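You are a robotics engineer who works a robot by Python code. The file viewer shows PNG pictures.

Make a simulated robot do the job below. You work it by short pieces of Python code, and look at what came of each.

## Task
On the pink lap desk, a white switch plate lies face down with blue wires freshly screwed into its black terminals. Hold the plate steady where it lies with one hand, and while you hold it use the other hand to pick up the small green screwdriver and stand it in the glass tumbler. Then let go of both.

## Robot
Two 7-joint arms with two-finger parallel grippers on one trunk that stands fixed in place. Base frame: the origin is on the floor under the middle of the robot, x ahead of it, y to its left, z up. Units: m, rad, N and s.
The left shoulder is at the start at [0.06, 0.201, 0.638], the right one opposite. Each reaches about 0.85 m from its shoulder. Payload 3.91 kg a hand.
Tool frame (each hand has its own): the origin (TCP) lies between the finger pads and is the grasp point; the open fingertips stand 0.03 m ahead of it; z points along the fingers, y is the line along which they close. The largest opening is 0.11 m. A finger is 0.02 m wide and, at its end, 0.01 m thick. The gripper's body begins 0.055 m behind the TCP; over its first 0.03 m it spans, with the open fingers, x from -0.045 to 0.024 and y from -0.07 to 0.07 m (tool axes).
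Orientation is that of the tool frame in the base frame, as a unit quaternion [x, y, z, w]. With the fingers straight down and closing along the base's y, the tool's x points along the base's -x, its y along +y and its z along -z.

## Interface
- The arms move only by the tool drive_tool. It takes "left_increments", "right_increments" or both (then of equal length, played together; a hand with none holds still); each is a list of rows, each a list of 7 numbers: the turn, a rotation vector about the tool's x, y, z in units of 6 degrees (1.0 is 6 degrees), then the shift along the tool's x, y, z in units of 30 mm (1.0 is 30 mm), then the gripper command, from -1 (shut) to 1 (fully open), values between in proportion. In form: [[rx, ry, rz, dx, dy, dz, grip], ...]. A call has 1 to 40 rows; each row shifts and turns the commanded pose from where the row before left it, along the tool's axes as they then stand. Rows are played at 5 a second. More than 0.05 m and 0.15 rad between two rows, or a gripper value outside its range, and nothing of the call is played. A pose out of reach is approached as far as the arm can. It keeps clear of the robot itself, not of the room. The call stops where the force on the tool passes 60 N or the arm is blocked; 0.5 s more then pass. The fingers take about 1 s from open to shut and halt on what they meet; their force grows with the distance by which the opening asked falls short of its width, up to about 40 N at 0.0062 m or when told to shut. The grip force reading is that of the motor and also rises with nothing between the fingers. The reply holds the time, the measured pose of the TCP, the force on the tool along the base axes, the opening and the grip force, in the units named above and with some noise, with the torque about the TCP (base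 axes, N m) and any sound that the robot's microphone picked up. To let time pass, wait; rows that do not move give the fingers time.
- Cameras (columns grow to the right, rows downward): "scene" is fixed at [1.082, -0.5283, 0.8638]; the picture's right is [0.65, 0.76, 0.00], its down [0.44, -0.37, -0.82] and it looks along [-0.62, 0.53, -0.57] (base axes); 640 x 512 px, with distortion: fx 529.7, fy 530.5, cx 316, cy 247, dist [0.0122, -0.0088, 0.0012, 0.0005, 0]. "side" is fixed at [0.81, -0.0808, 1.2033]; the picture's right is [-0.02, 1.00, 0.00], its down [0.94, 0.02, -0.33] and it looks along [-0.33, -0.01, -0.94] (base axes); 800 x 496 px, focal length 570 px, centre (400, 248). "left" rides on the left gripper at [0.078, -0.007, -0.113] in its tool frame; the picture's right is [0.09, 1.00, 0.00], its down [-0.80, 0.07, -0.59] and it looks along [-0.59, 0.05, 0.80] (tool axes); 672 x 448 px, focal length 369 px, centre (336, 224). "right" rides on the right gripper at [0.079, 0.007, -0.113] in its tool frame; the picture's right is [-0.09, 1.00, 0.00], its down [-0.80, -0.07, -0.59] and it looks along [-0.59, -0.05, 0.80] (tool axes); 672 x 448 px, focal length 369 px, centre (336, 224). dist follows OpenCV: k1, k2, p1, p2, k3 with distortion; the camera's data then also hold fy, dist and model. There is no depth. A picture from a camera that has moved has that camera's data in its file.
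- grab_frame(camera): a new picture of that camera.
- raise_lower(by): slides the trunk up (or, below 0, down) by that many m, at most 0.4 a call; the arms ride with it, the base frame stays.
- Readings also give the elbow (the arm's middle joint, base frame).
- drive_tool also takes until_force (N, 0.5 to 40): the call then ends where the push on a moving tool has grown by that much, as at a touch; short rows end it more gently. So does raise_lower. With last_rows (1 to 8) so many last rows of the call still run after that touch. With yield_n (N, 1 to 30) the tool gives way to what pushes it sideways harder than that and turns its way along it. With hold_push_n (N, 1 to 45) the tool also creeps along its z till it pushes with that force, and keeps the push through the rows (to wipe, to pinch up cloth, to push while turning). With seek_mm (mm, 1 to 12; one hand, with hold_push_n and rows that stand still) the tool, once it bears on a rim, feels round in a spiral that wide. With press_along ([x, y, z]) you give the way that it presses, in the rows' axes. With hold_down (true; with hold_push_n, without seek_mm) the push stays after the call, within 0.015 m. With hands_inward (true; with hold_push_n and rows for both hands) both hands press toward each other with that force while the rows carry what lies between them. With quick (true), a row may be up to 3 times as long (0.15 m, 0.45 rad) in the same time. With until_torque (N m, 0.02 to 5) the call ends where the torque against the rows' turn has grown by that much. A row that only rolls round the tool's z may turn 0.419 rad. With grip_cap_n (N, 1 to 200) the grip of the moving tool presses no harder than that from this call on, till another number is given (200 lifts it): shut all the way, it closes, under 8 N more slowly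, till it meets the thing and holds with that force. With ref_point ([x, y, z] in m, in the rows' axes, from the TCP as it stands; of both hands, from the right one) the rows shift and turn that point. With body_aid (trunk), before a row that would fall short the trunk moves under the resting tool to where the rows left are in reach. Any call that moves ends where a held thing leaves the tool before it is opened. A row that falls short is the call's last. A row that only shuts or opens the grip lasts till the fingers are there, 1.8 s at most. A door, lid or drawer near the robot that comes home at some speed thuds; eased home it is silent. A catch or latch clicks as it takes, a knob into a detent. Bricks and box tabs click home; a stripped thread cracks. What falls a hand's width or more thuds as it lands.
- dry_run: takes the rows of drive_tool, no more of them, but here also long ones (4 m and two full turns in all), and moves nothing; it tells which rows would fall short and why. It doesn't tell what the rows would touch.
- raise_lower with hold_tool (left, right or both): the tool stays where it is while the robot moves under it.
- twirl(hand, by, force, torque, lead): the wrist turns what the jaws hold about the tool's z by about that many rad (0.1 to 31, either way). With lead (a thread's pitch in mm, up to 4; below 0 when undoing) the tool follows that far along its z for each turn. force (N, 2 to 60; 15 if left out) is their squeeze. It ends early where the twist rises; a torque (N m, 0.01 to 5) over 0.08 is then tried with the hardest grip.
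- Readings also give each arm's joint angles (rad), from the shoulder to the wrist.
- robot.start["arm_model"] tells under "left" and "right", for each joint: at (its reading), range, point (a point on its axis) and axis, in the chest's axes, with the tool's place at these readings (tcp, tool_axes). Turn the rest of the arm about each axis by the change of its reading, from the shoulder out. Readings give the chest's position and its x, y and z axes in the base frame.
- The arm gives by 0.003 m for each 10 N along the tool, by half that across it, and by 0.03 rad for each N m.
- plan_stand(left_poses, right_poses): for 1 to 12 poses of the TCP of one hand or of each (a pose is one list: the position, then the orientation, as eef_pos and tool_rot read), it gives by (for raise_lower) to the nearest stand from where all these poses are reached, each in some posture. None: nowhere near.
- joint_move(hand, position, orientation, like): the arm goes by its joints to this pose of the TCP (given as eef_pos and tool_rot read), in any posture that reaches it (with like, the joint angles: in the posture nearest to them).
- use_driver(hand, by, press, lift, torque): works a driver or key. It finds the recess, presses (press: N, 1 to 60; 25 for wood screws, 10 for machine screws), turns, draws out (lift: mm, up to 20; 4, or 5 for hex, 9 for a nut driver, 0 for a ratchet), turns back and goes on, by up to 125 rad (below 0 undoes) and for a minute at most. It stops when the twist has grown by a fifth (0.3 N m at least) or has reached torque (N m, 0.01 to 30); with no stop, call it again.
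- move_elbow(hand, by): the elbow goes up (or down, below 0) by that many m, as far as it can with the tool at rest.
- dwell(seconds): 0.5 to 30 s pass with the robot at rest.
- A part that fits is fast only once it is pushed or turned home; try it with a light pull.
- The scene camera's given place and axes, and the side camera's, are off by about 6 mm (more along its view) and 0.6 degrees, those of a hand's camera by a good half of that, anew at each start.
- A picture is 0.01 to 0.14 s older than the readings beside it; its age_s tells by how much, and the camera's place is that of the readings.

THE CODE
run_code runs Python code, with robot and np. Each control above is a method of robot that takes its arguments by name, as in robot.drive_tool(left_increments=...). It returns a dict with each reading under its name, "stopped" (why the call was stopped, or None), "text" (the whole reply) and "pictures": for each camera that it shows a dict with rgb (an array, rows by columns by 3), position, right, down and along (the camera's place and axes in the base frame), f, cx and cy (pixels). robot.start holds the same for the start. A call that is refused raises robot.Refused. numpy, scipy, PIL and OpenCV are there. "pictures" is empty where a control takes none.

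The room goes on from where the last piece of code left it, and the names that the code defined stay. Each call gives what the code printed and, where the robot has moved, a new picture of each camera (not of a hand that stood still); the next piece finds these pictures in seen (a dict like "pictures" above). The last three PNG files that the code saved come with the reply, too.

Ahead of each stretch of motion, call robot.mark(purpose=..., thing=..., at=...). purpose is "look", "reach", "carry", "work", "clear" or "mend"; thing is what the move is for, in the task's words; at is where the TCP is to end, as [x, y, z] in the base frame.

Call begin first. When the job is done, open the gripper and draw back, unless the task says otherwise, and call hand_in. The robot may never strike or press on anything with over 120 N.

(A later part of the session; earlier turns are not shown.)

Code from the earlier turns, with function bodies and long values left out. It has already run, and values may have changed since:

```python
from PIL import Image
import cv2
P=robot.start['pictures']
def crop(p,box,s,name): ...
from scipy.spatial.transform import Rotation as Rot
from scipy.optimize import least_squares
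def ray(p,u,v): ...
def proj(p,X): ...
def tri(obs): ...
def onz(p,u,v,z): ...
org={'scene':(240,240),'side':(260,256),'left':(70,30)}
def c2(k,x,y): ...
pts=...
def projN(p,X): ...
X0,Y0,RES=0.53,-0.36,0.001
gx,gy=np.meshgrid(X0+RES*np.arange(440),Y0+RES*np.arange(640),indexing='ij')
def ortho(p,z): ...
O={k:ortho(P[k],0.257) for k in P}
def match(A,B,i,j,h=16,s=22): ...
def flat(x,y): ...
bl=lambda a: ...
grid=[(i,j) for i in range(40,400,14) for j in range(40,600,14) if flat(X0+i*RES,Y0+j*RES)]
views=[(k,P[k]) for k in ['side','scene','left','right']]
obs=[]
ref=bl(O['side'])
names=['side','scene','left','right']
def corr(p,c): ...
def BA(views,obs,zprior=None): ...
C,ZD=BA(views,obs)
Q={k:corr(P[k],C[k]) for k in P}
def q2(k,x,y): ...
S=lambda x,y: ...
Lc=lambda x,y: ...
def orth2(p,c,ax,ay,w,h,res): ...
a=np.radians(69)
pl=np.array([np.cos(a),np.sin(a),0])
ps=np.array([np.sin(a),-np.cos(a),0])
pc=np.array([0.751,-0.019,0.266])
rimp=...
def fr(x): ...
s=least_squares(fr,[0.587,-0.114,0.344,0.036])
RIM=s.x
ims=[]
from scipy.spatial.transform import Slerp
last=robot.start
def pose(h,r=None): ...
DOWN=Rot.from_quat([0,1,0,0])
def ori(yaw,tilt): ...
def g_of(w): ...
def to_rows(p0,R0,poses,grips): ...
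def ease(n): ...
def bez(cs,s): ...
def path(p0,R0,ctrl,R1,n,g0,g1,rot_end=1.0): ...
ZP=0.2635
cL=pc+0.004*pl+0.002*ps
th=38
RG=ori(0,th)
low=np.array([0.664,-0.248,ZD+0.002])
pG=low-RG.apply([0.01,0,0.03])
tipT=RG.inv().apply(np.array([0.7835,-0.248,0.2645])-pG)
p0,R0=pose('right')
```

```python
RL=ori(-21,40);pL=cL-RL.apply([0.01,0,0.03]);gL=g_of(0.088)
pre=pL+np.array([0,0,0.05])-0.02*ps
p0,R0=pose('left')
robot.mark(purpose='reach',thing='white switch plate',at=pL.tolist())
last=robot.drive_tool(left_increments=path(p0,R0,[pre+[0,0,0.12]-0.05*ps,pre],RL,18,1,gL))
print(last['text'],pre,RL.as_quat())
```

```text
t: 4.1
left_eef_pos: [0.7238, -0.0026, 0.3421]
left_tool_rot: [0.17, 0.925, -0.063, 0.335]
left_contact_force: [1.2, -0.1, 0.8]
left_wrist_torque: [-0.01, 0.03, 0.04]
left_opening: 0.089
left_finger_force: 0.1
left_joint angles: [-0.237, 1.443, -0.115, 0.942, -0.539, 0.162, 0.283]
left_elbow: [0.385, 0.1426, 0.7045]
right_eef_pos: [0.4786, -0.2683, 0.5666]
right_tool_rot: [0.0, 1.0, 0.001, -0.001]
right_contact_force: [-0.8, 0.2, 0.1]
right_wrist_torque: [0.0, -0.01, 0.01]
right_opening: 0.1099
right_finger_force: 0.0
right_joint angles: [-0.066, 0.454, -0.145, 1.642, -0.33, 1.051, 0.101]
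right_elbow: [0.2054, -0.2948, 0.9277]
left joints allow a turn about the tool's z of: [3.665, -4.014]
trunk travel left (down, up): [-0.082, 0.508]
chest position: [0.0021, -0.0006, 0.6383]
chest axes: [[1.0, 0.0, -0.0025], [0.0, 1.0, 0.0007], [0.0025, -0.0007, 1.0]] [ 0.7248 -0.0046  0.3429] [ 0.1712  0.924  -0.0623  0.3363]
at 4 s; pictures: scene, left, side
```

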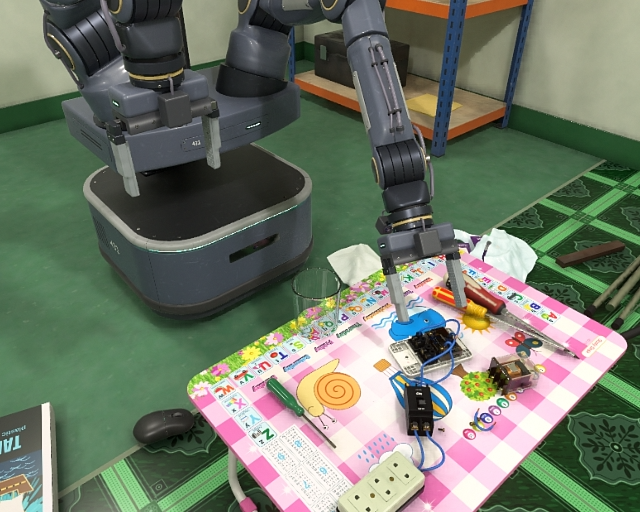

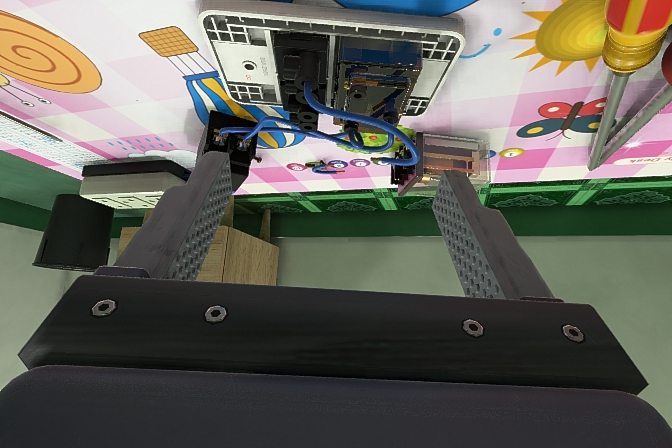

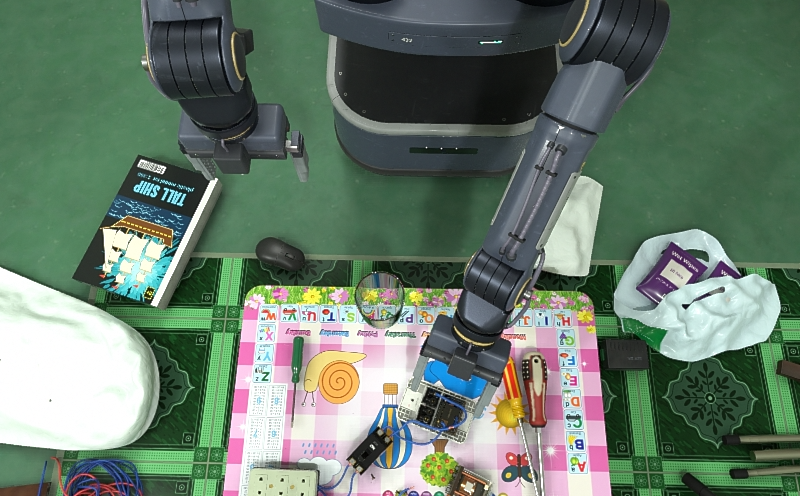

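```python
L1=seen['left'];S1=dict(seen)
q=corr(L1,C['left'])
p0,R0=pose('left')
def finger(p,R,w,s,z0=-0.03):
    return [p+R.apply([x,s*(w/2+y),z]) for x,y,z in[(.01,0,z0),(.01,0,.03),(.01,.01,.03),(-.01,.01,.03),(-.01,0,.03),(.01,0,.03),(-.01,0,.03),(-.01,0,z0)]]
def over(q,box,s,lines,name=None):
    im=np.array(Image.fromarray(q['rgb']).crop(box).resize(((box[2]-box[0])*s,(box[3]-box[1])*s),Image.LANCZOS))
    for Ls,col in lines:
        uv=((projN(q,np.array(Ls))-box[:2])*s).astype(np.int32)
        if len(uv)==1: cv2.circle(im,tuple(uv[0]),4,col,1)
        else: cv2.polylines(im,[uv],False,col,1,cv2.LINE_AA)
    if name: Image.fromarray(im).save(name)
    return im
lines=[(finger(p0,R0,0.089,s),(255,255,0)) for s in(1,-1)]+[(finger(pL,RL,0.089,s),(255,0,0)) for s in(1,-1)]+[([[0.738,-0.059,0.263]],(0,255,0)),([[0.7806,-0.0008,0.3005]],(0,255,0))]
over(q,(170,0,510,240),4,lines,'a.png')
over(corr(seen['scene'],C['scene']),(350,200,510,400),5,lines,'b.png')
over(corr(seen['side'],C['side']),(370,320,530,460),7,lines,'c.png')
```

```text
at 4 s; pictures: a.png, b.png, c.png
```

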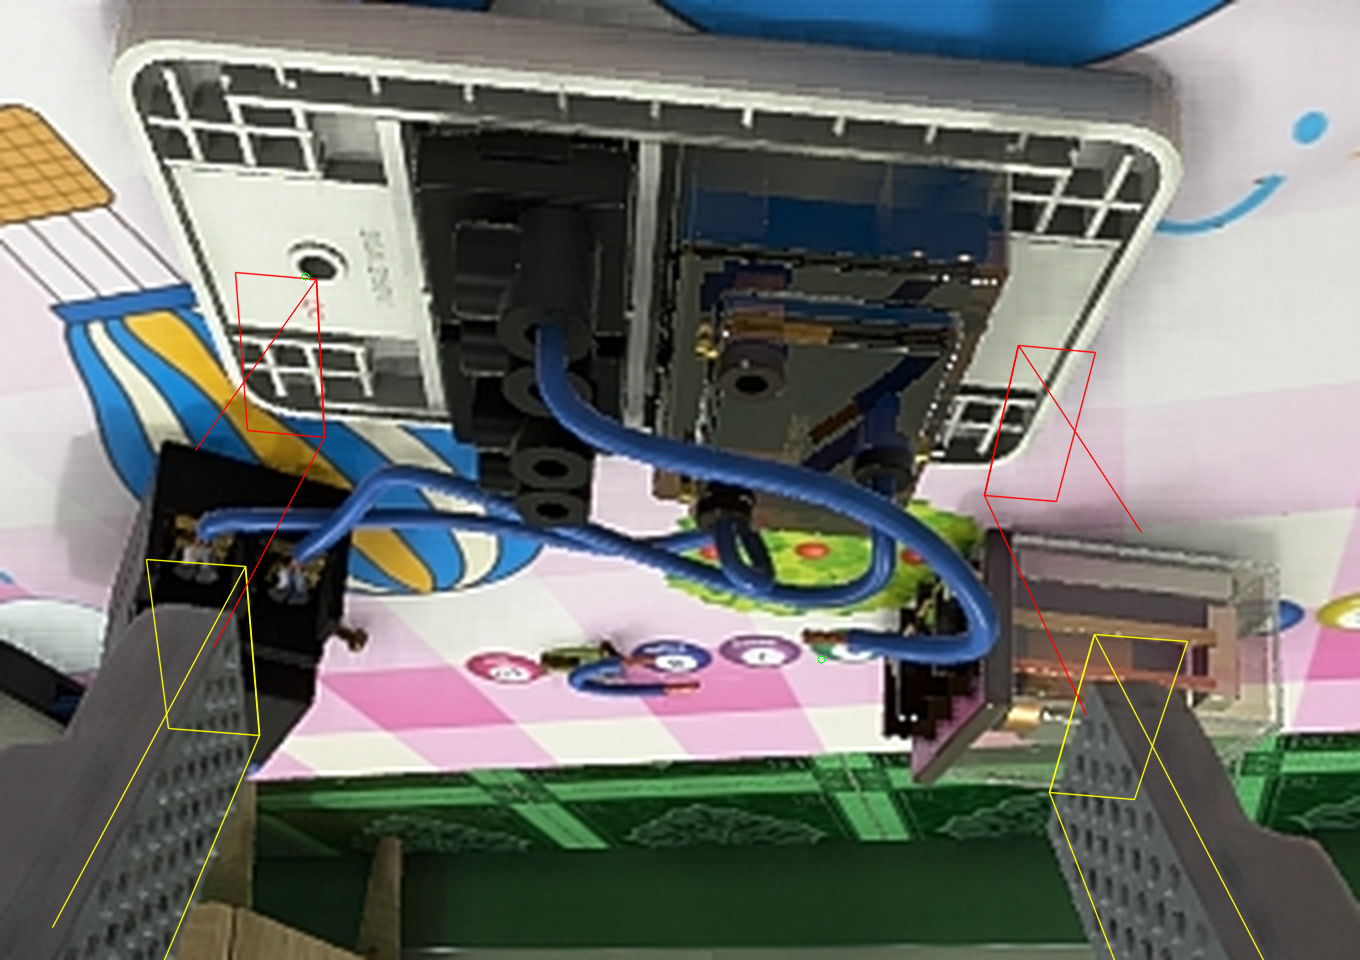

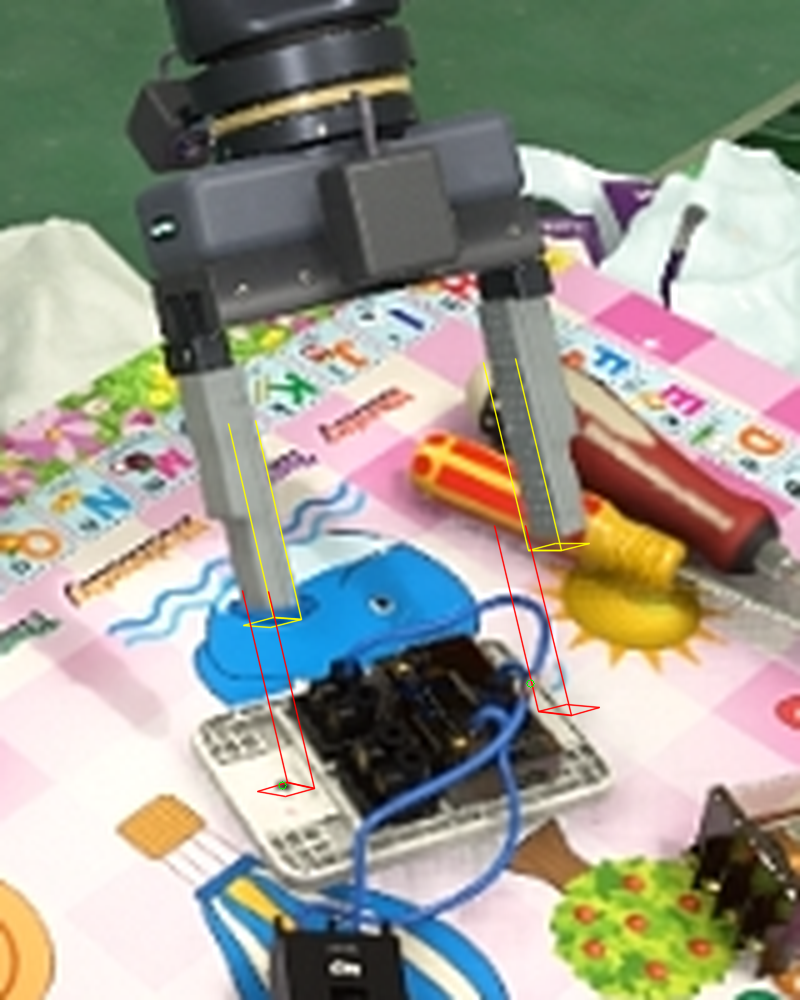

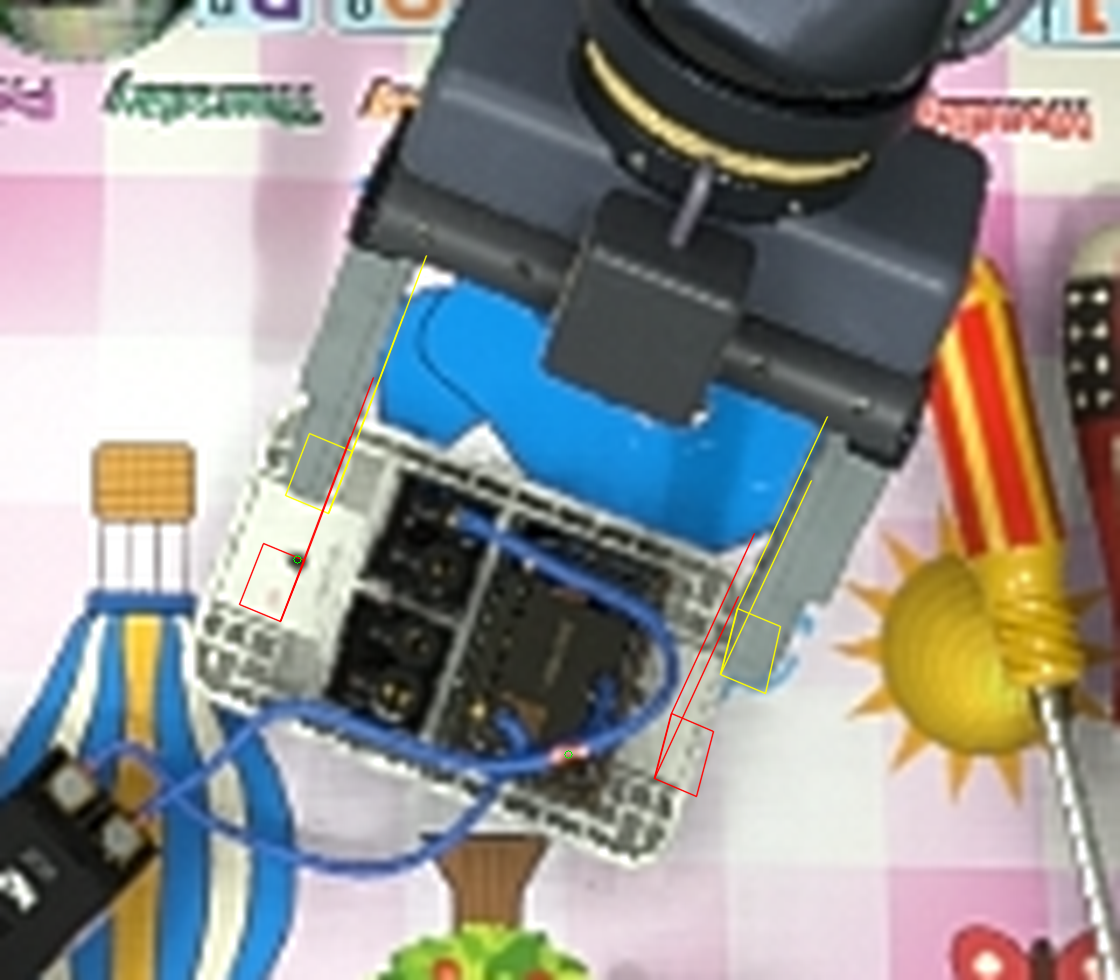

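```python
def show(r,h):
    print('t',r['t'],'stopped',r['stopped'],{k[len(h)+1:]:r[k] for k in r if k.startswith(h+'_') and 'elbow' not in k})
p0,R0=pose('left')
tg=pL+[0,0,0.003]-0.002*ps
last=robot.drive_tool(left_increments=path(p0,R0,[tg+[0,0,0.02],tg],RL,7,gL,gL));show(last,'left');print(tg)
if last['stopped'] is None and np.linalg.norm(last['left_contact_force'])<8:
    p0,R0=pose('left')
    robot.mark(purpose='work',thing='white switch plate (hold it steady)',at=pL.tolist())
    last=robot.drive_tool(left_increments=[[0,0,0,0,0,0,gL]]*6,hold_push_n=7,hold_down=True,press_along=R0.inv().apply([0,0,-1]).tolist())
    print(last['text'])
```

```text
t 6.5 stopped None {'eef_pos': [0.7427, -0.0123, 0.2974], 'tool_rot': [0.17, 0.925, -0.063, 0.335], 'contact_force': [-0.3, -0.1, -0.9], 'wrist_torque': [0.05, 0.01, -0.04], 'opening': 0.089, 'finger_force': 0.1, 'joint angles': [-0.18, 1.625, -0.04, 0.689, -0.545, 0.234, 0.206]}
[ 0.7416 -0.0111  0.2959]
t: 8.1
left_eef_pos: [0.7436, -0.0123, 0.2868]
left_tool_rot: [0.17, 0.923, -0.062, 0.34]
left_contact_force: [-2.3, 1.4, 8.2]
left_mean force: [-0.71, -0.12, 2.89]
left_still pressing with: 7
left_wrist_torque: [0.0, -0.01, 0.04]
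left_opening: 0.0889
left_finger_force: 0.1
left_joint angles: [-0.175, 1.656, -0.047, 0.66, -0.545, 0.22, 0.206]
left_elbow: [0.3925, 0.1405, 0.6334]
right_eef_pos: [0.4786, -0.2683, 0.5664]
right_tool_rot: [0.0, 1.0, 0.001, -0.001]
right_contact_force: [-0.6, 0.0, -0.6]
right_mean force: [0.12, -0.06, -0.12]
right_wrist_torque: [0.02, -0.03, 0.0]
right_opening: 0.1099
right_finger_force: 0.1
right_joint angles: [-0.066, 0.456, -0.145, 1.641, -0.33, 1.051, 0.101]
right_elbow: [0.2054, -0.2948, 0.9277]
left joints allow a turn about the tool's z of: [3.491, -3.665]
trunk travel left (down, up): [-0.082, 0.508]
chest position: [0.0017, -0.0006, 0.6383]
chest axes: [[1.0, 0.0001, -0.002], [-0.0001, 1.0, 0.0007], [0.002, -0.0007, 1.0]]
at 8 s; pictures: scene, left, side
```

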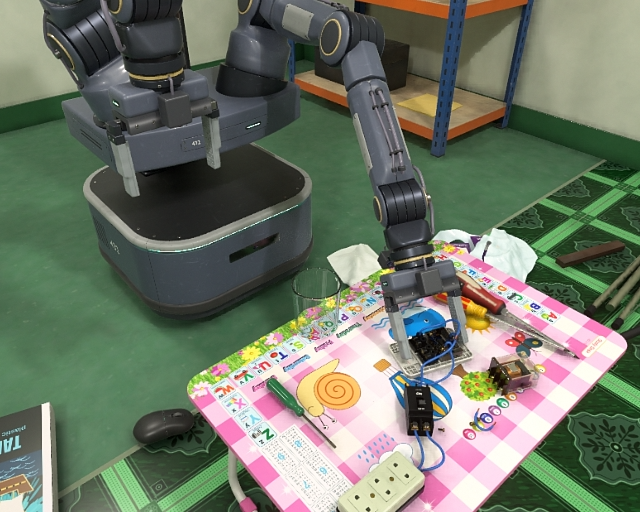

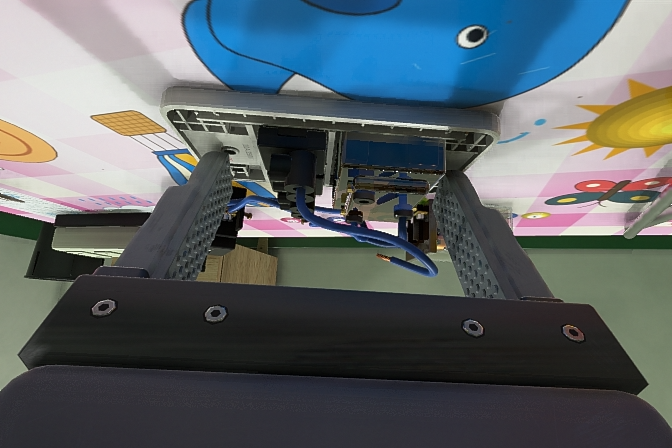

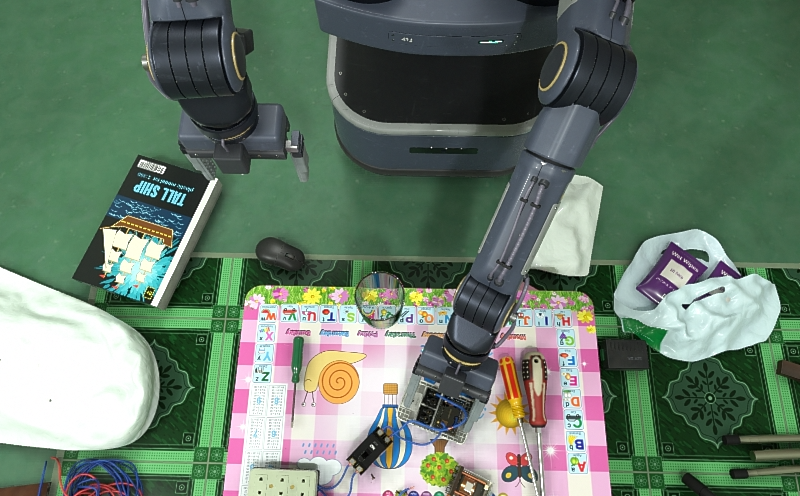

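```python
S2=dict(seen);HOLD=last
a_=over(Q['scene'],(375,300,485,390),6,[]);b_=over(corr(seen['scene'],C['scene']),(375,300,485,390),6,[])
c_=over(Q['side'],(385,365,495,455),6,[]);d_=over(corr(seen['side'],C['side']),(385,365,495,455),6,[])
Image.fromarray(np.vstack([np.hstack([a_,b_]),np.hstack([c_,d_])])).save('b.png')
q2_=corr(seen['left'],C['left'])
over(q2_,(150,70,510,310),4,[([[0.738,-0.059,0.263]],(0,255,0))],'a.png')
# fingertip corners in the tool frame, from the earlier picture
pp=np.array([0.7238,-0.0026,0.3421]);RR=Rot.from_quat([0.17,0.925,-0.063,0.335])
for nm,(u1,u2) in {'near':((235,607),(1090,683)),'far':((250,760),(1048,822))}.items():
    rs=[ray(q,170+u[0]/4,u[1]/4) for u in(u1,u2)]
    o=RR.inv().apply(rs[0][0]-pp);d=[RR.inv().apply(r[1]) for r in rs];d=[v/v[2] for v in d]
    t=0.089/(d[1][1]-d[0][1]);print(nm,o+t*d[0],o+t*d[1])
print('hole',tri([(q,(170+318/4,267/4)),(q2_,(230.5,151.5)),S(317,521),Lc(265,361)]))
print('basket',tri([(q,(168,42)),(q2_,(128,123))]+[q2(k,*v) for k,v in pts['basket'].items()]))
print('eye',tri([(q2_,(476,36))]+[q2(k,*v) for k,v in pts['eye'].items()]))
```

```text
near [ 0.0073 -0.0449  0.0262] [0.0062 0.0441 0.0262]
far [-0.0112 -0.0449  0.0266] [-0.0117  0.0441  0.0266]
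hole (array([ 0.738 , -0.0582,  0.2617]), [np.float64(0.8), np.float64(0.8), np.float64(0.6), np.float64(1.1)])
basket (array([ 0.7206, -0.0943,  0.2547]), [np.float64(0.8), np.float64(1.0), np.float64(0.8), np.float64(0.6), np.float64(1.0)])
eye (array([0.7006, 0.0337, 0.2555]), [np.float64(1.0), np.float64(0.6), np.float64(0.1), np.float64(0.7)])
at 8 s; pictures: b.png, a.png
```

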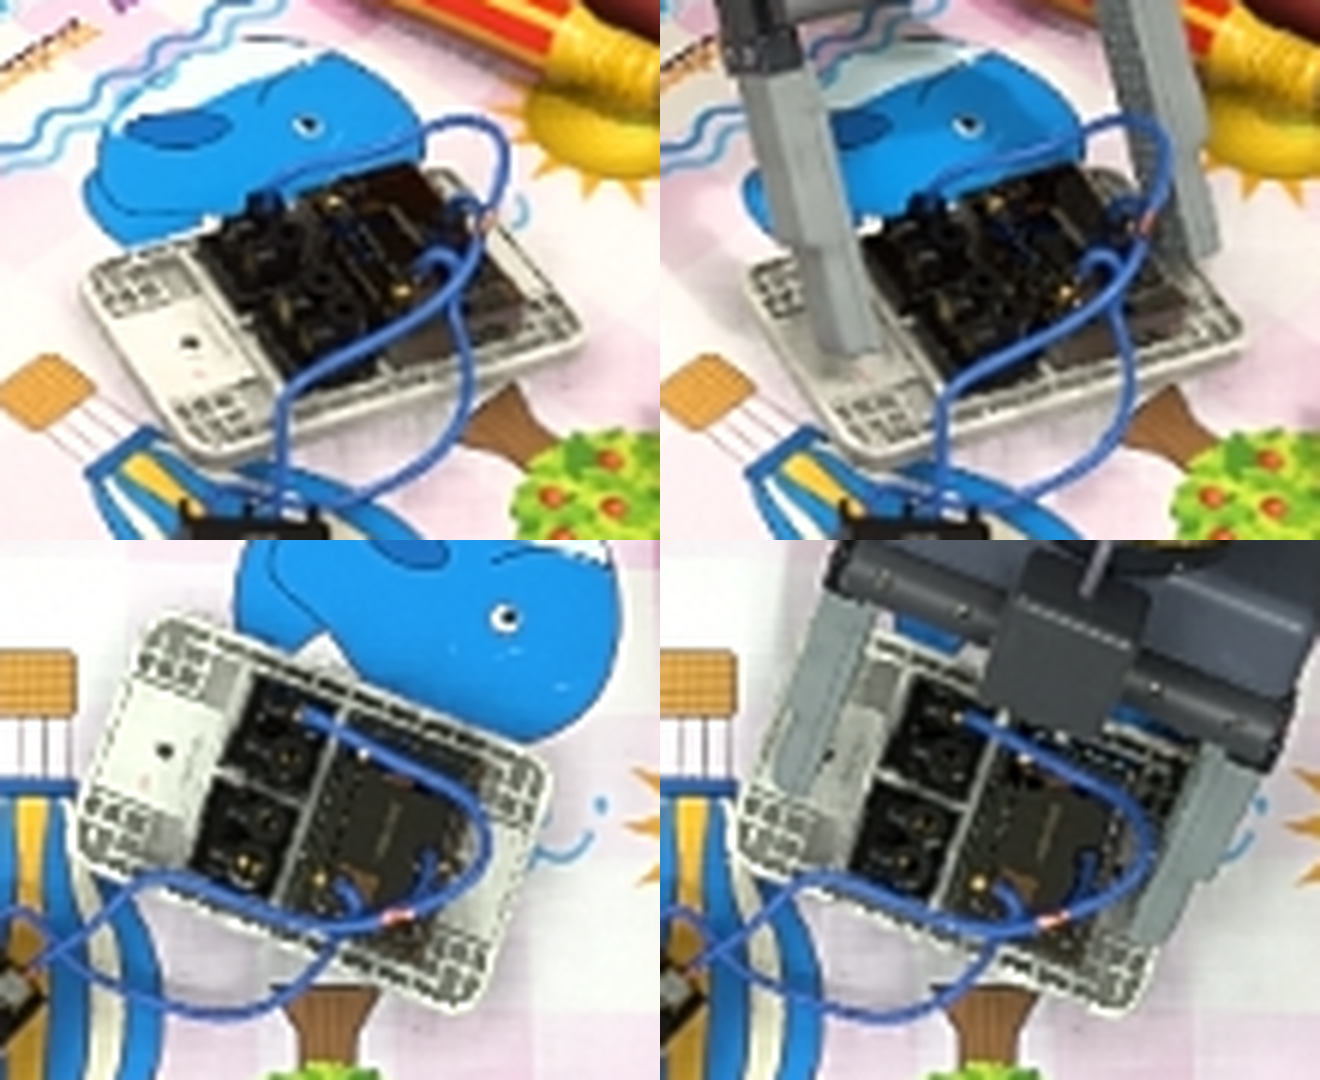

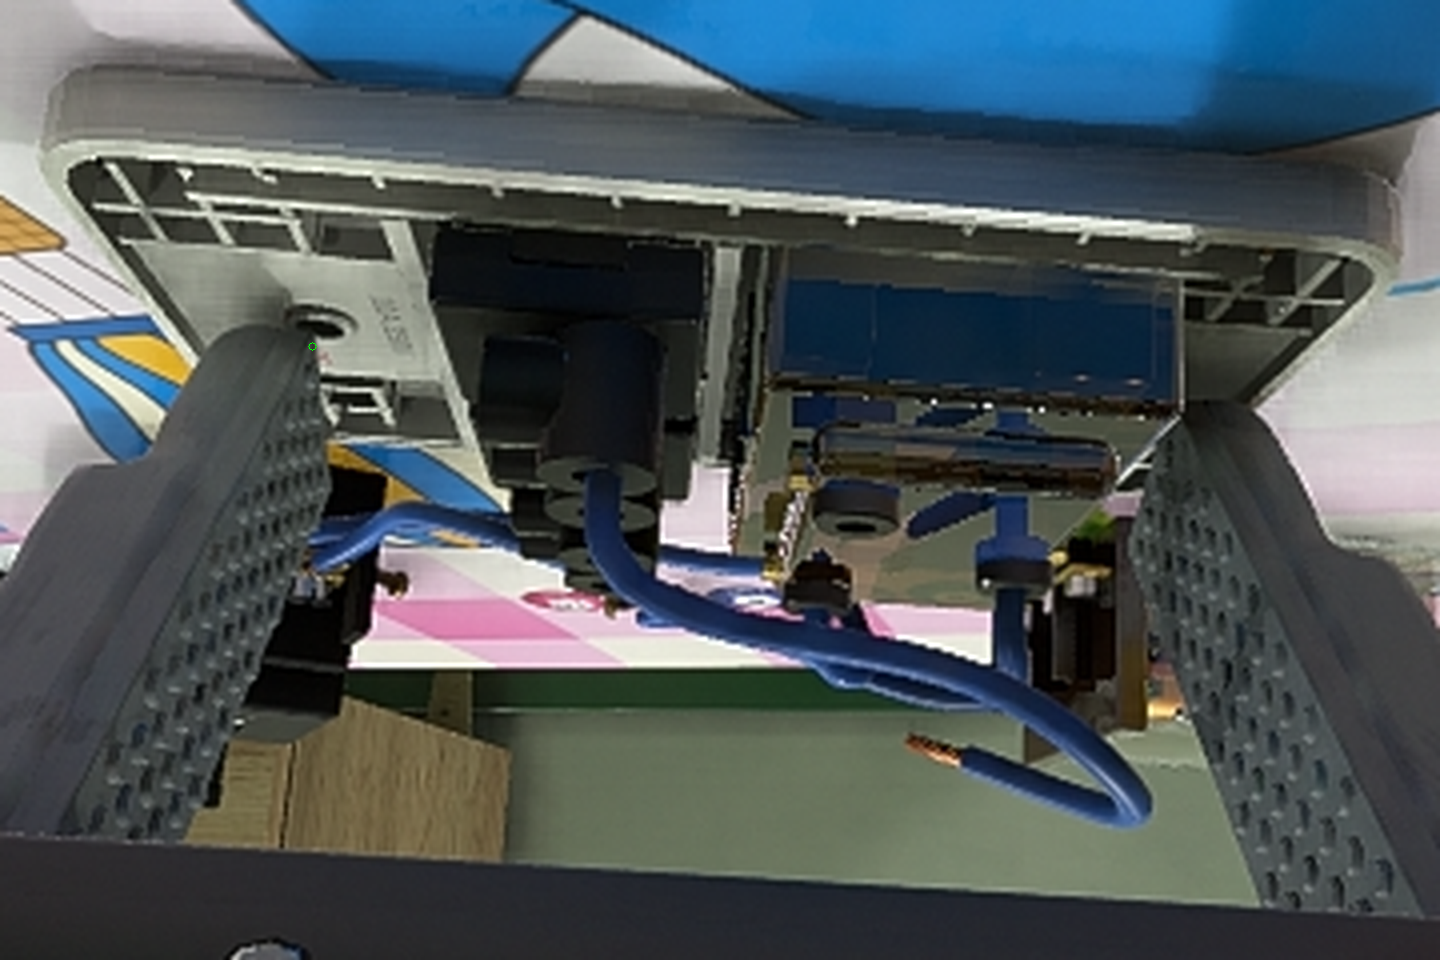

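```python
ZD=0.2545;CORN=np.array([0.009,0,0.0265])
RG=ori(0,38);pG=np.array([0.664,-0.2478,ZD+0.0015])-RG.apply(CORN);gR=g_of(0.045)
preR=pG+[-0.012,0,0.035]
p0,R0=pose('right')
robot.mark(purpose='reach',thing='small green screwdriver',at=pG.tolist())
last=robot.drive_tool(right_increments=path(p0,R0,[preR+[-0.035,0,0.10],preR],RG,15,1,gR))
show(last,'right');show(last,'left');print(preR,pG,last.get('left_still pressing with'))
```

```text
t 12.0 stopped None {'eef_pos': [0.6442, -0.2487, 0.3176], 'tool_rot': [-0.001, 0.945, 0.001, 0.326], 'contact_force': [-0.3, 0.4, -1.1], 'wrist_torque': [0.02, -0.03, -0.02], 'opening': 0.044, 'finger_force': 0.0, 'joint angles': [-0.037, 1.199, -0.384, 1.457, -0.363, -0.201, 0.279]}
t 12.0 stopped None {'eef_pos': [0.7437, -0.0123, 0.2868], 'tool_rot': [0.17, 0.923, -0.063, 0.339], 'contact_force': [-2.0, 0.0, 7.5], 'still pressing with': 7, 'wrist_torque': [-0.02, -0.02, -0.02], 'opening': 0.0889, 'finger_force': 0.0, 'joint angles': [-0.176, 1.655, -0.047, 0.661, -0.545, 0.22, 0.208]}
[ 0.6428 -0.2478  0.3174] [ 0.6548 -0.2478  0.2824] 7
at 12 s; pictures: scene, right, side
```

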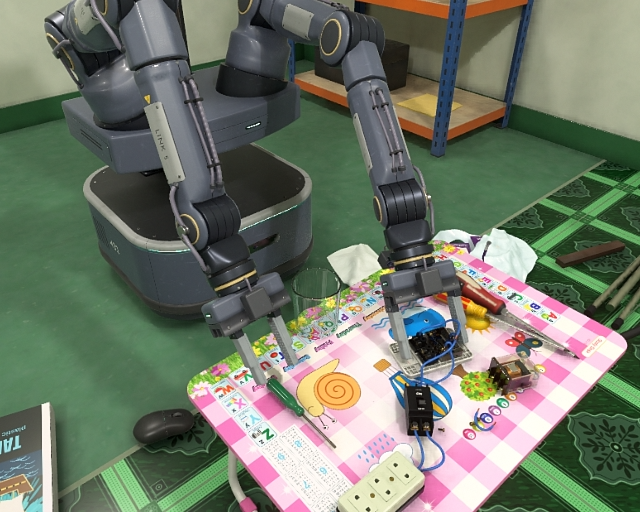

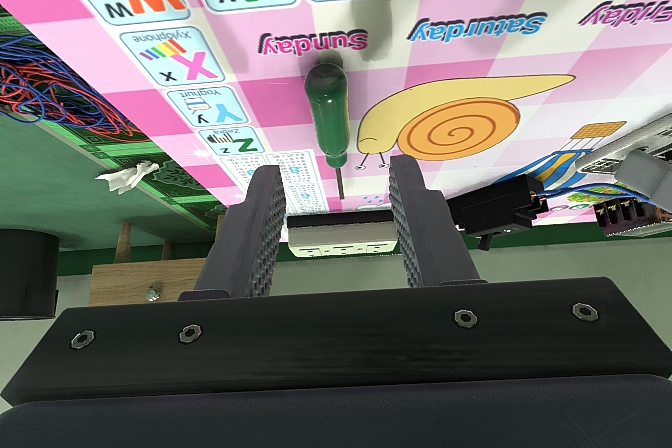

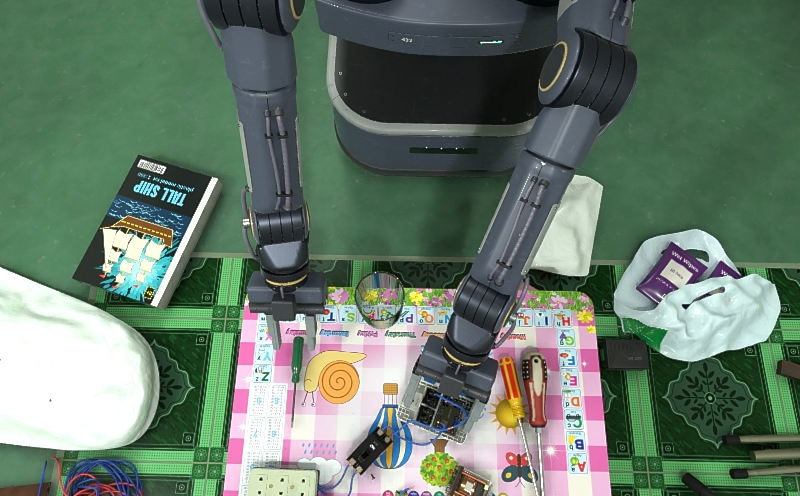

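```python
S3=dict(seen);qr=corr(seen['right'],C['right'])
def finger(p,R,w,s,z0=-0.02):
    return [p+R.apply([x,s*(w/2+y),z]) for x,y,z in[(.009,0,z0),(.009,0,.0265),(-.009,0,.0265),(-.009,0,z0)]]
p0,R0=pose('right')
lines=[(finger(p0,R0,0.044,s),(255,255,0)) for s in(1,-1)]+[(finger(pG,RG,0.044,s),(255,0,0)) for s in(1,-1)]+[([[0.639,-0.2478,0.2625],[0.7835,-0.248,0.2625]],(0,255,255))]
over(qr,(240,30,480,220),5,lines,'a.png')
for n,uv in {'tip':(341.5,198),'snail':(457,133),'snaileye1':(360,168),'snaileye2':(383,166),'basket':(599,130)}.items():
    X,e=tri([(qr,uv)]*2+[q2(k,*v) for k,v in pts[n].items()]);print(n,X,np.array(e))
print(onz(qr,304.5,85,0.2625),onz(qr,347.5,82,0.2625),onz(qr,337,160,0.2625))
```

```text
tip [ 0.7835 -0.249   0.2627] [1.8 1.8 1.6 0.6 0.7 1.8]
snail [ 0.7095 -0.1794  0.254 ] [0.5 0.5 0.3 1.5 0.9]
snaileye1 [ 0.7477 -0.2345  0.2546] [1.3 1.3 1.8 0.3 1.1]
snaileye2 [ 0.7474 -0.2188  0.2546] [1.4 1.4 2.1 0.8 1. ]
basket [ 0.7204 -0.0945  0.2543] [0.7 0.7 1.1 0.3 1.2]
[ 0.6432 -0.2582  0.2625] [ 0.6437 -0.2409  0.2625] [ 0.7143 -0.2496  0.2625]
at 12 s; pictures: a.png
```

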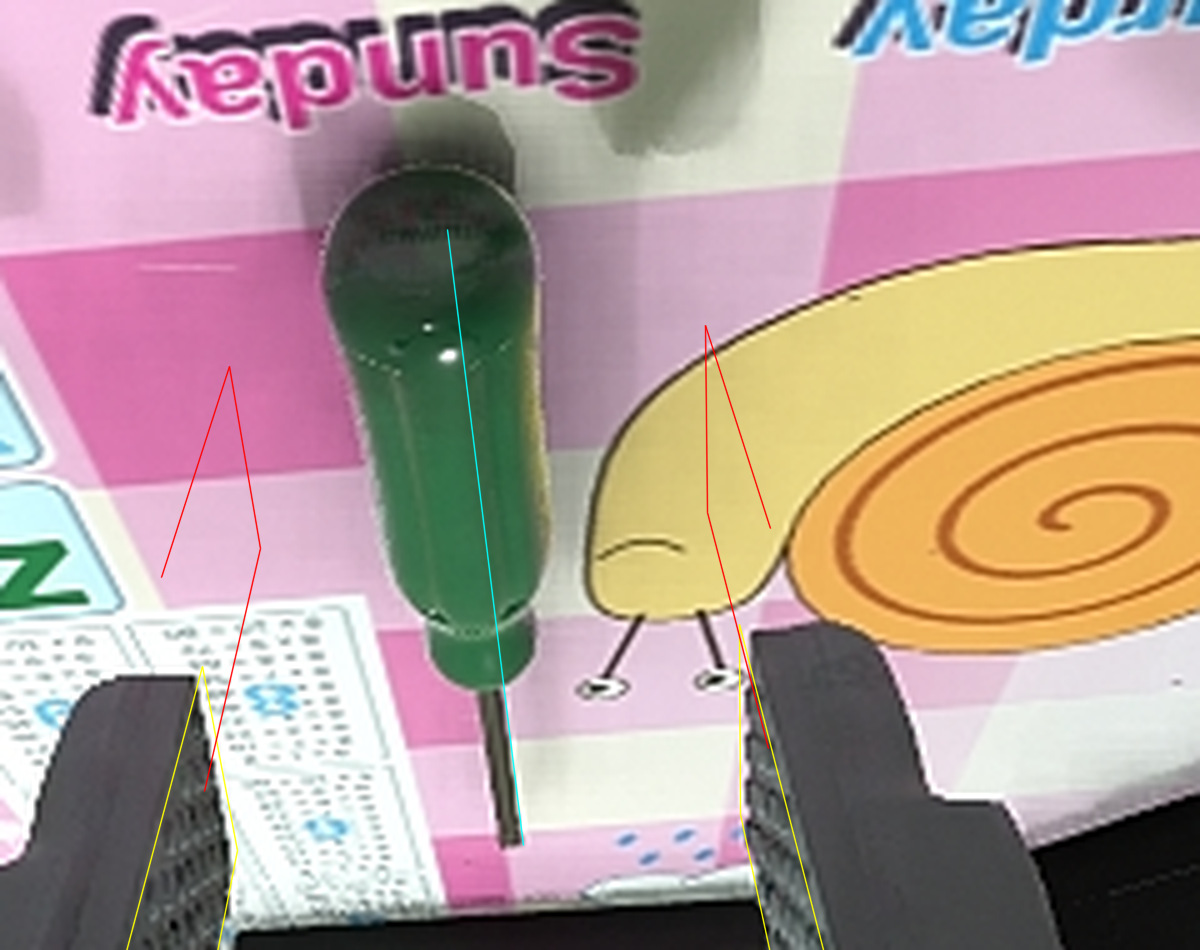

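```python
pG[1]=-0.2495;pG[2]=0.282
p0,R0=pose('right')
last=robot.drive_tool(right_increments=path(p0,R0,[pG+[0,0,0.012],pG],RG,6,gR,g_of(0.036)));show(last,'right')
if last['stopped'] is None and np.linalg.norm(last['right_contact_force'])<8:
    last=robot.drive_tool(right_increments=[[0,0,0,0,0,0,-1]],grip_cap_n=25)
show(last,'right');show(last,'left')
```

```text
t 13.5 stopped None {'eef_pos': [0.6553, -0.2505, 0.2823], 'tool_rot': [0.002, 0.945, -0.002, 0.326], 'contact_force': [-0.2, 0.4, -0.4], 'wrist_torque': [0.0, 0.01, -0.05], 'opening': 0.036, 'finger_force': 0.0, 'joint angles': [-0.007, 1.306, -0.386, 1.349, -0.344, -0.206, 0.283]}
t 14.9 stopped None {'eef_pos': [0.654, -0.2504, 0.2832], 'tool_rot': [0.003, 0.946, -0.001, 0.325], 'contact_force': [1.1, -0.7, -0.2], 'mean force': [-0.06, -0.1, 0.21], 'wrist_torque': [0.0, 0.0, -0.02], 'opening': 0.0163, 'finger_force': 21.7, 'joint angles': [-0.007, 1.302, -0.382, 1.351, -0.346, -0.201, 0.283]}
t 14.9 stopped None {'eef_pos': [0.7437, -0.0123, 0.2868], 'tool_rot': [0.171, 0.923, -0.063, 0.34], 'contact_force': [-2.8, -0.3, 7.8], 'mean force': [-2.35, 0.76, 7.11], 'still pressing with': 7, 'wrist_torque': [-0.02, -0.01, 0.01], 'opening': 0.0889, 'finger_force': 0.0, 'joint angles': [-0.176, 1.655, -0.047, 0.661, -0.545, 0.22, 0.208]}
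at 15 s; pictures: scene, right, side
```

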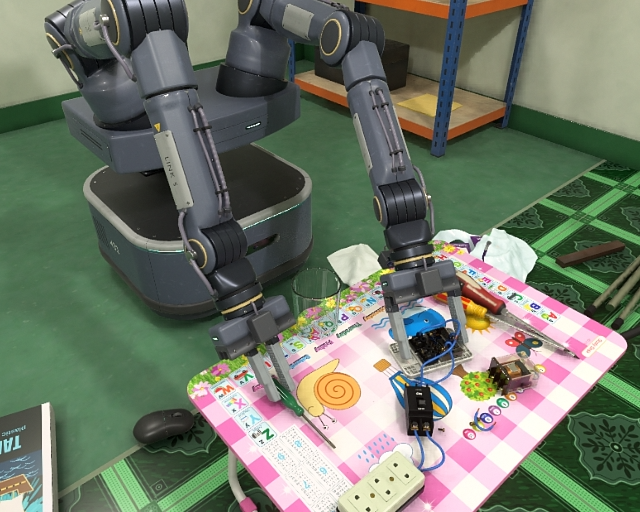

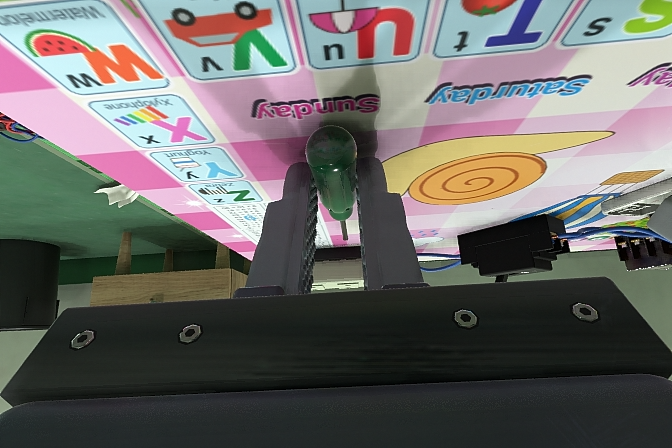

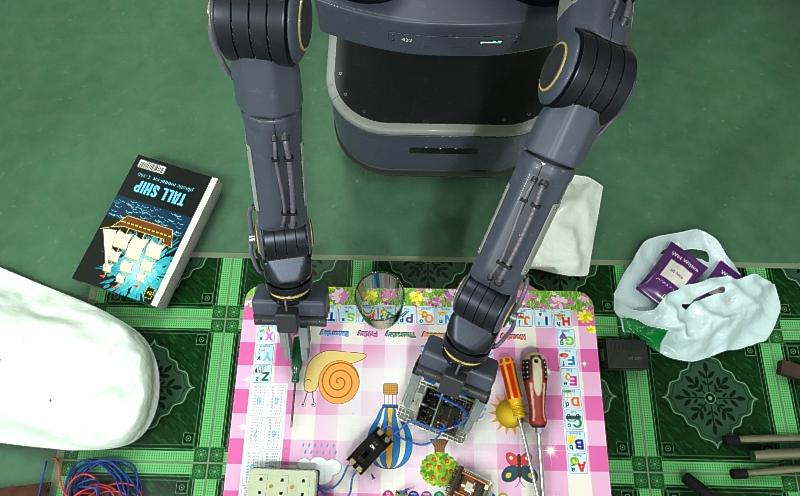

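```python
S4=dict(seen)
p0,R0=pose('right')
tipT=R0.inv().apply(np.array([0.7835,-0.2500,0.2630])-p0);buttT=R0.inv().apply(np.array([0.639,-0.2503,0.2630])-p0);print(tipT,buttT)
TC=np.array([RIM[0]+0.0003,RIM[1]-0.001,0.3452])
u=np.array([-0.72,0.69,0]);u/=np.linalg.norm(u);LEAN=18
def Rcarry(a,b,c): return Rot.from_rotvec(np.cross([0,0,1],u)*np.radians(LEAN)*c)*ori(-75*b,38-90*a)
RF=Rcarry(1,1,1)
tipA=TC-0.004*u+[0,0,0.018];pA=tipA-RF.apply(tipT)
sm=lambda s,a,b:(lambda t:t*t*(3-2*t))(np.clip((s-a)/(b-a),0,1))
n=26;poses=[]
for t,s in zip(np.arange(1,n+1)/n,ease(n)):
    poses.append((bez([p0,p0+[-0.01,0,0.15],pA+[0.02,-0.07,0.06],pA],s),Rcarry(sm(t,0.08,0.92),sm(t,0.2,1),sm(t,0.2,1))))
for p,R in poses:
    tp=p+R.apply(tipT);cam=p+R.apply([0.079,0,-0.113]);w=p+R.apply([0,0,-0.205])
    print(p,'tip',tp,round(np.linalg.norm((tp-TC)[:2]),3),'cam',cam,'reach',round(np.linalg.norm(w-[0.06,-0.201,0.638]),3))
rows=to_rows(p0,R0,poses,[-1]*n);A=np.array(rows);print(np.linalg.norm(A[:,:3],axis=1).max()*6,np.linalg.norm(A[:,3:6],axis=1).max()*30,RF.apply([0,0,1]))
pF=pA+[0,0,ZD+0.004-tipA[2]]
print(robot.dry_run(right_increments=rows+path(pA,RF,[pF],RF,8,-1,-1))['text'])
```

```text
[-0.0897  0.0012  0.0955] [0.0242 0.     0.0067]
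[ 0.6539 -0.2504  0.2851] tip [ 0.7834 -0.2492  0.2651] 0.237 cam [ 0.522  -0.2504  0.3256] reach 0.508
[ 0.6535 -0.2503  0.2908] tip [ 0.783  -0.2491  0.2707] 0.237 cam [ 0.5216 -0.2503  0.3312] reach 0.505
[ 0.6527 -0.2501  0.2997] tip [ 0.7821 -0.2489  0.2786] 0.236 cam [ 0.5212 -0.2501  0.3411] reach 0.502
[ 0.6515 -0.2495  0.3115] tip [ 0.7803 -0.2483  0.287 ] 0.234 cam [ 0.5212 -0.2495  0.3564] reach 0.5
[ 0.6498 -0.2484  0.3257] tip [ 0.7774 -0.2472  0.2958] 0.231 cam [ 0.5215 -0.2484  0.3761] reach 0.499
[ 0.6475 -0.2466  0.3419] tip [ 0.7733 -0.2462  0.305 ] 0.227 cam [ 0.5222 -0.2459  0.3994] reach 0.5
[ 0.6446 -0.2439  0.3596] tip [ 0.7676 -0.2463  0.3145] 0.223 cam [ 0.5233 -0.2403  0.4252] reach 0.503
[ 0.6409 -0.2402  0.3783] tip [ 0.7601 -0.2473  0.3242] 0.217 cam [ 0.525  -0.2319  0.4526] reach 0.509
[ 0.6365 -0.2354  0.3973] tip [ 0.7505 -0.2484  0.3339] 0.21 cam [ 0.5275 -0.2214  0.4805] reach 0.517
[ 0.6315 -0.2295  0.4161] tip [ 0.7388 -0.2492  0.3434] 0.202 cam [ 0.5309 -0.2092  0.5082] reach 0.527
[ 0.626  -0.2224  0.4341] tip [ 0.7249 -0.2489  0.3524] 0.192 cam [ 0.5353 -0.1963  0.5347] reach 0.539
[ 0.62   -0.2144  0.451 ] tip [ 0.7093 -0.2468  0.3607] 0.18 cam [ 0.5405 -0.1834  0.5592] reach 0.551
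[ 0.6138 -0.2055  0.4661] tip [ 0.6924 -0.2426  0.368 ] 0.165 cam [ 0.5461 -0.1713  0.5812] reach 0.563
[ 0.6074 -0.1959  0.4791] tip [ 0.675  -0.2357  0.3741] 0.149 cam [ 0.5517 -0.1607  0.6002] reach 0.572
[ 0.6012 -0.1858  0.4898] tip [ 0.6579 -0.2263  0.3788] 0.132 cam [ 0.5568 -0.1519  0.6159] reach 0.579
[ 0.5951 -0.1755  0.4979] tip [ 0.6418 -0.2145  0.3818] 0.114 cam [ 0.5609 -0.1451  0.628 ] reach 0.582
[ 0.5895 -0.1651  0.5035] tip [ 0.6275 -0.2007  0.3832] 0.095 cam [ 0.5637 -0.1401  0.6365] reach 0.581
[ 0.5844 -0.155   0.5065] tip [ 0.6155 -0.1859  0.383 ] 0.077 cam [ 0.5648 -0.1365  0.6418] reach 0.577
[ 0.5799 -0.1454  0.5074] tip [ 0.6061 -0.1707  0.3815] 0.059 cam [ 0.5643 -0.134   0.6439] reach 0.57
[ 0.576  -0.1365  0.5064] tip [ 0.5993 -0.1562  0.3789] 0.044 cam [ 0.5624 -0.1321  0.6435] reach 0.561
[ 0.5728 -0.1284  0.504 ] tip [ 0.5948 -0.1431  0.3756] 0.03 cam [ 0.5595 -0.1302  0.6412] reach 0.551
[ 0.5703 -0.1215  0.5008] tip [ 0.5922 -0.1322  0.372 ] 0.019 cam [ 0.556  -0.128   0.6378] reach 0.541
[ 0.5684 -0.1159  0.4974] tip [ 0.5911 -0.1243  0.3686] 0.011 cam [ 0.5524 -0.1252  0.634 ] reach 0.532
[ 0.5671 -0.1117  0.4944] tip [ 0.5911 -0.1197  0.3658] 0.006 cam [ 0.549  -0.1217  0.6307] reach 0.523
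[ 0.5663 -0.109   0.4922] tip [ 0.5914 -0.1175  0.3639] 0.004 cam [ 0.5466 -0.1188  0.6284] reach 0.518
[ 0.566  -0.1081  0.4915] tip [ 0.5915 -0.1167  0.3632] 0.004 cam [ 0.5458 -0.1178  0.6275] reach 0.516
7.193970731670823 20.348991976293703 [-0.0428  0.6067 -0.7938]
every row is in reach
at 15 s; pictures: scene, side
```

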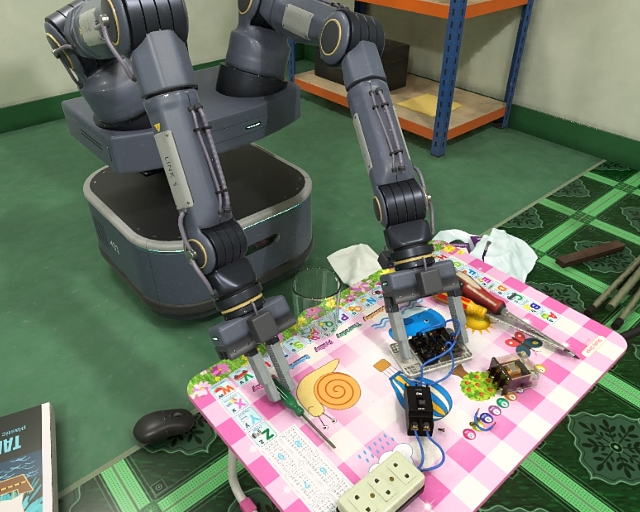

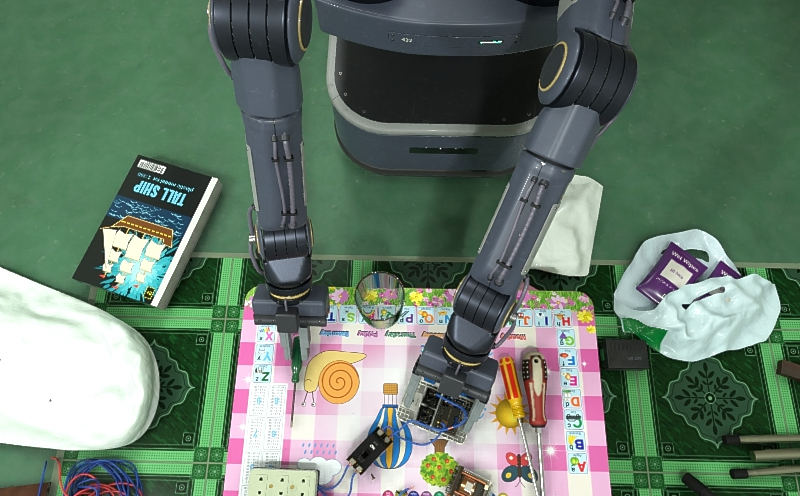

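```python
robot.mark(purpose='carry',thing='small green screwdriver into the glass tumbler',at=pF.tolist())
last=robot.drive_tool(right_increments=rows)
print(last['text'],pA,RF.as_quat())
```

```text
t: 20.5
left_eef_pos: [0.744, -0.0124, 0.2868]
left_tool_rot: [0.17, 0.923, -0.062, 0.34]
left_contact_force: [-2.1, 0.1, 6.4]
left_still pressing with: 7
left_wrist_torque: [-0.02, -0.04, 0.0]
left_opening: 0.0889
left_finger_force: 0.0
left_joint angles: [-0.175, 1.656, -0.047, 0.66, -0.545, 0.218, 0.208]
left_elbow: [0.3918, 0.1357, 0.6343]
right_eef_pos: [0.563, -0.1083, 0.4915]
right_tool_rot: [0.548, 0.773, 0.247, -0.202]
right_contact_force: [0.7, 0.3, 0.0]
right_wrist_torque: [-0.01, 0.0, -0.01]
right_opening: 0.0163
right_finger_force: 21.9
right_joint angles: [0.009, 0.888, -0.058, 1.33, 0.403, 1.021, 0.962]
right_elbow: [0.3216, -0.2759, 0.8348]
right joints allow a turn about the tool's z of: [2.269, -4.712]
trunk travel left (down, up): [-0.082, 0.508]
chest position: [0.0021, -0.0005, 0.6385]
chest axes: [[1.0, 0.0, -0.0024], [0.0, 1.0, 0.0005], [0.0024, -0.0005, 1.0]] [ 0.566  -0.1081  0.4915] [ 0.5479  0.7724  0.2482 -0.2037]
at 21 s; pictures: scene, right, side
```

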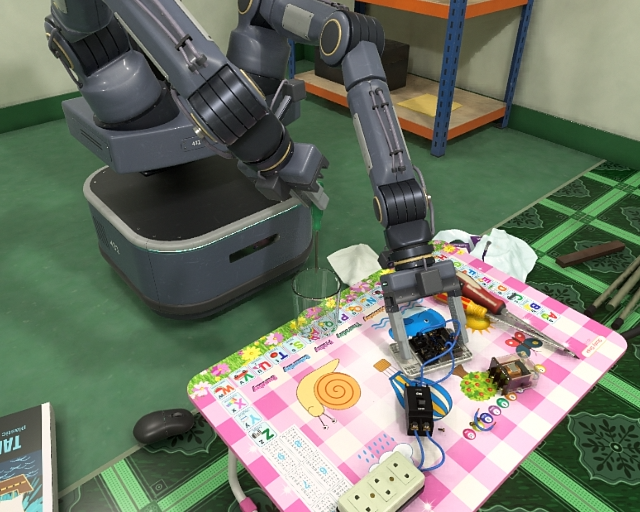

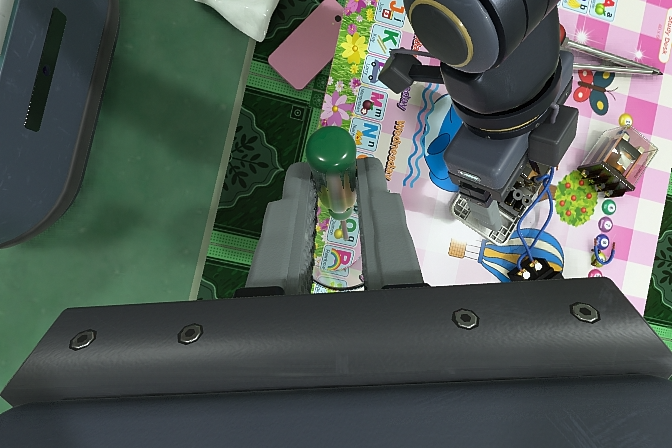

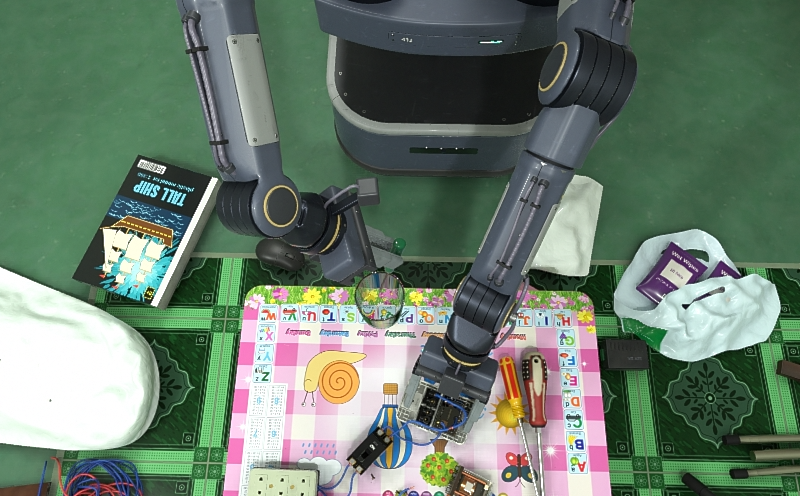

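```python
S5=dict(seen)
p0,R0=pose('right');tp=p0+R0.apply(tipT);bt=p0+R0.apply(buttT);print(tp,bt)
t=np.linspace(0,6.28,16)
lines=[([tp],(255,0,0)),([bt],(255,0,0))]+[([TC+0.0384*np.array([np.cos(a),np.sin(a),0])],(255,255,0)) for a in t]
over(corr(seen['scene'],C['scene']),(250,160,390,350),5,lines,'a.png')
over(corr(seen['side'],C['side']),(320,220,450,340),7,lines,'b.png')
over(corr(seen['right'],C['right']),(260,110,430,310),4,lines,'c.png')
```

```text
[ 0.5887 -0.1174  0.3633] [ 0.555  -0.0861  0.5003]
at 21 s; pictures: a.png, b.png, c.png
```

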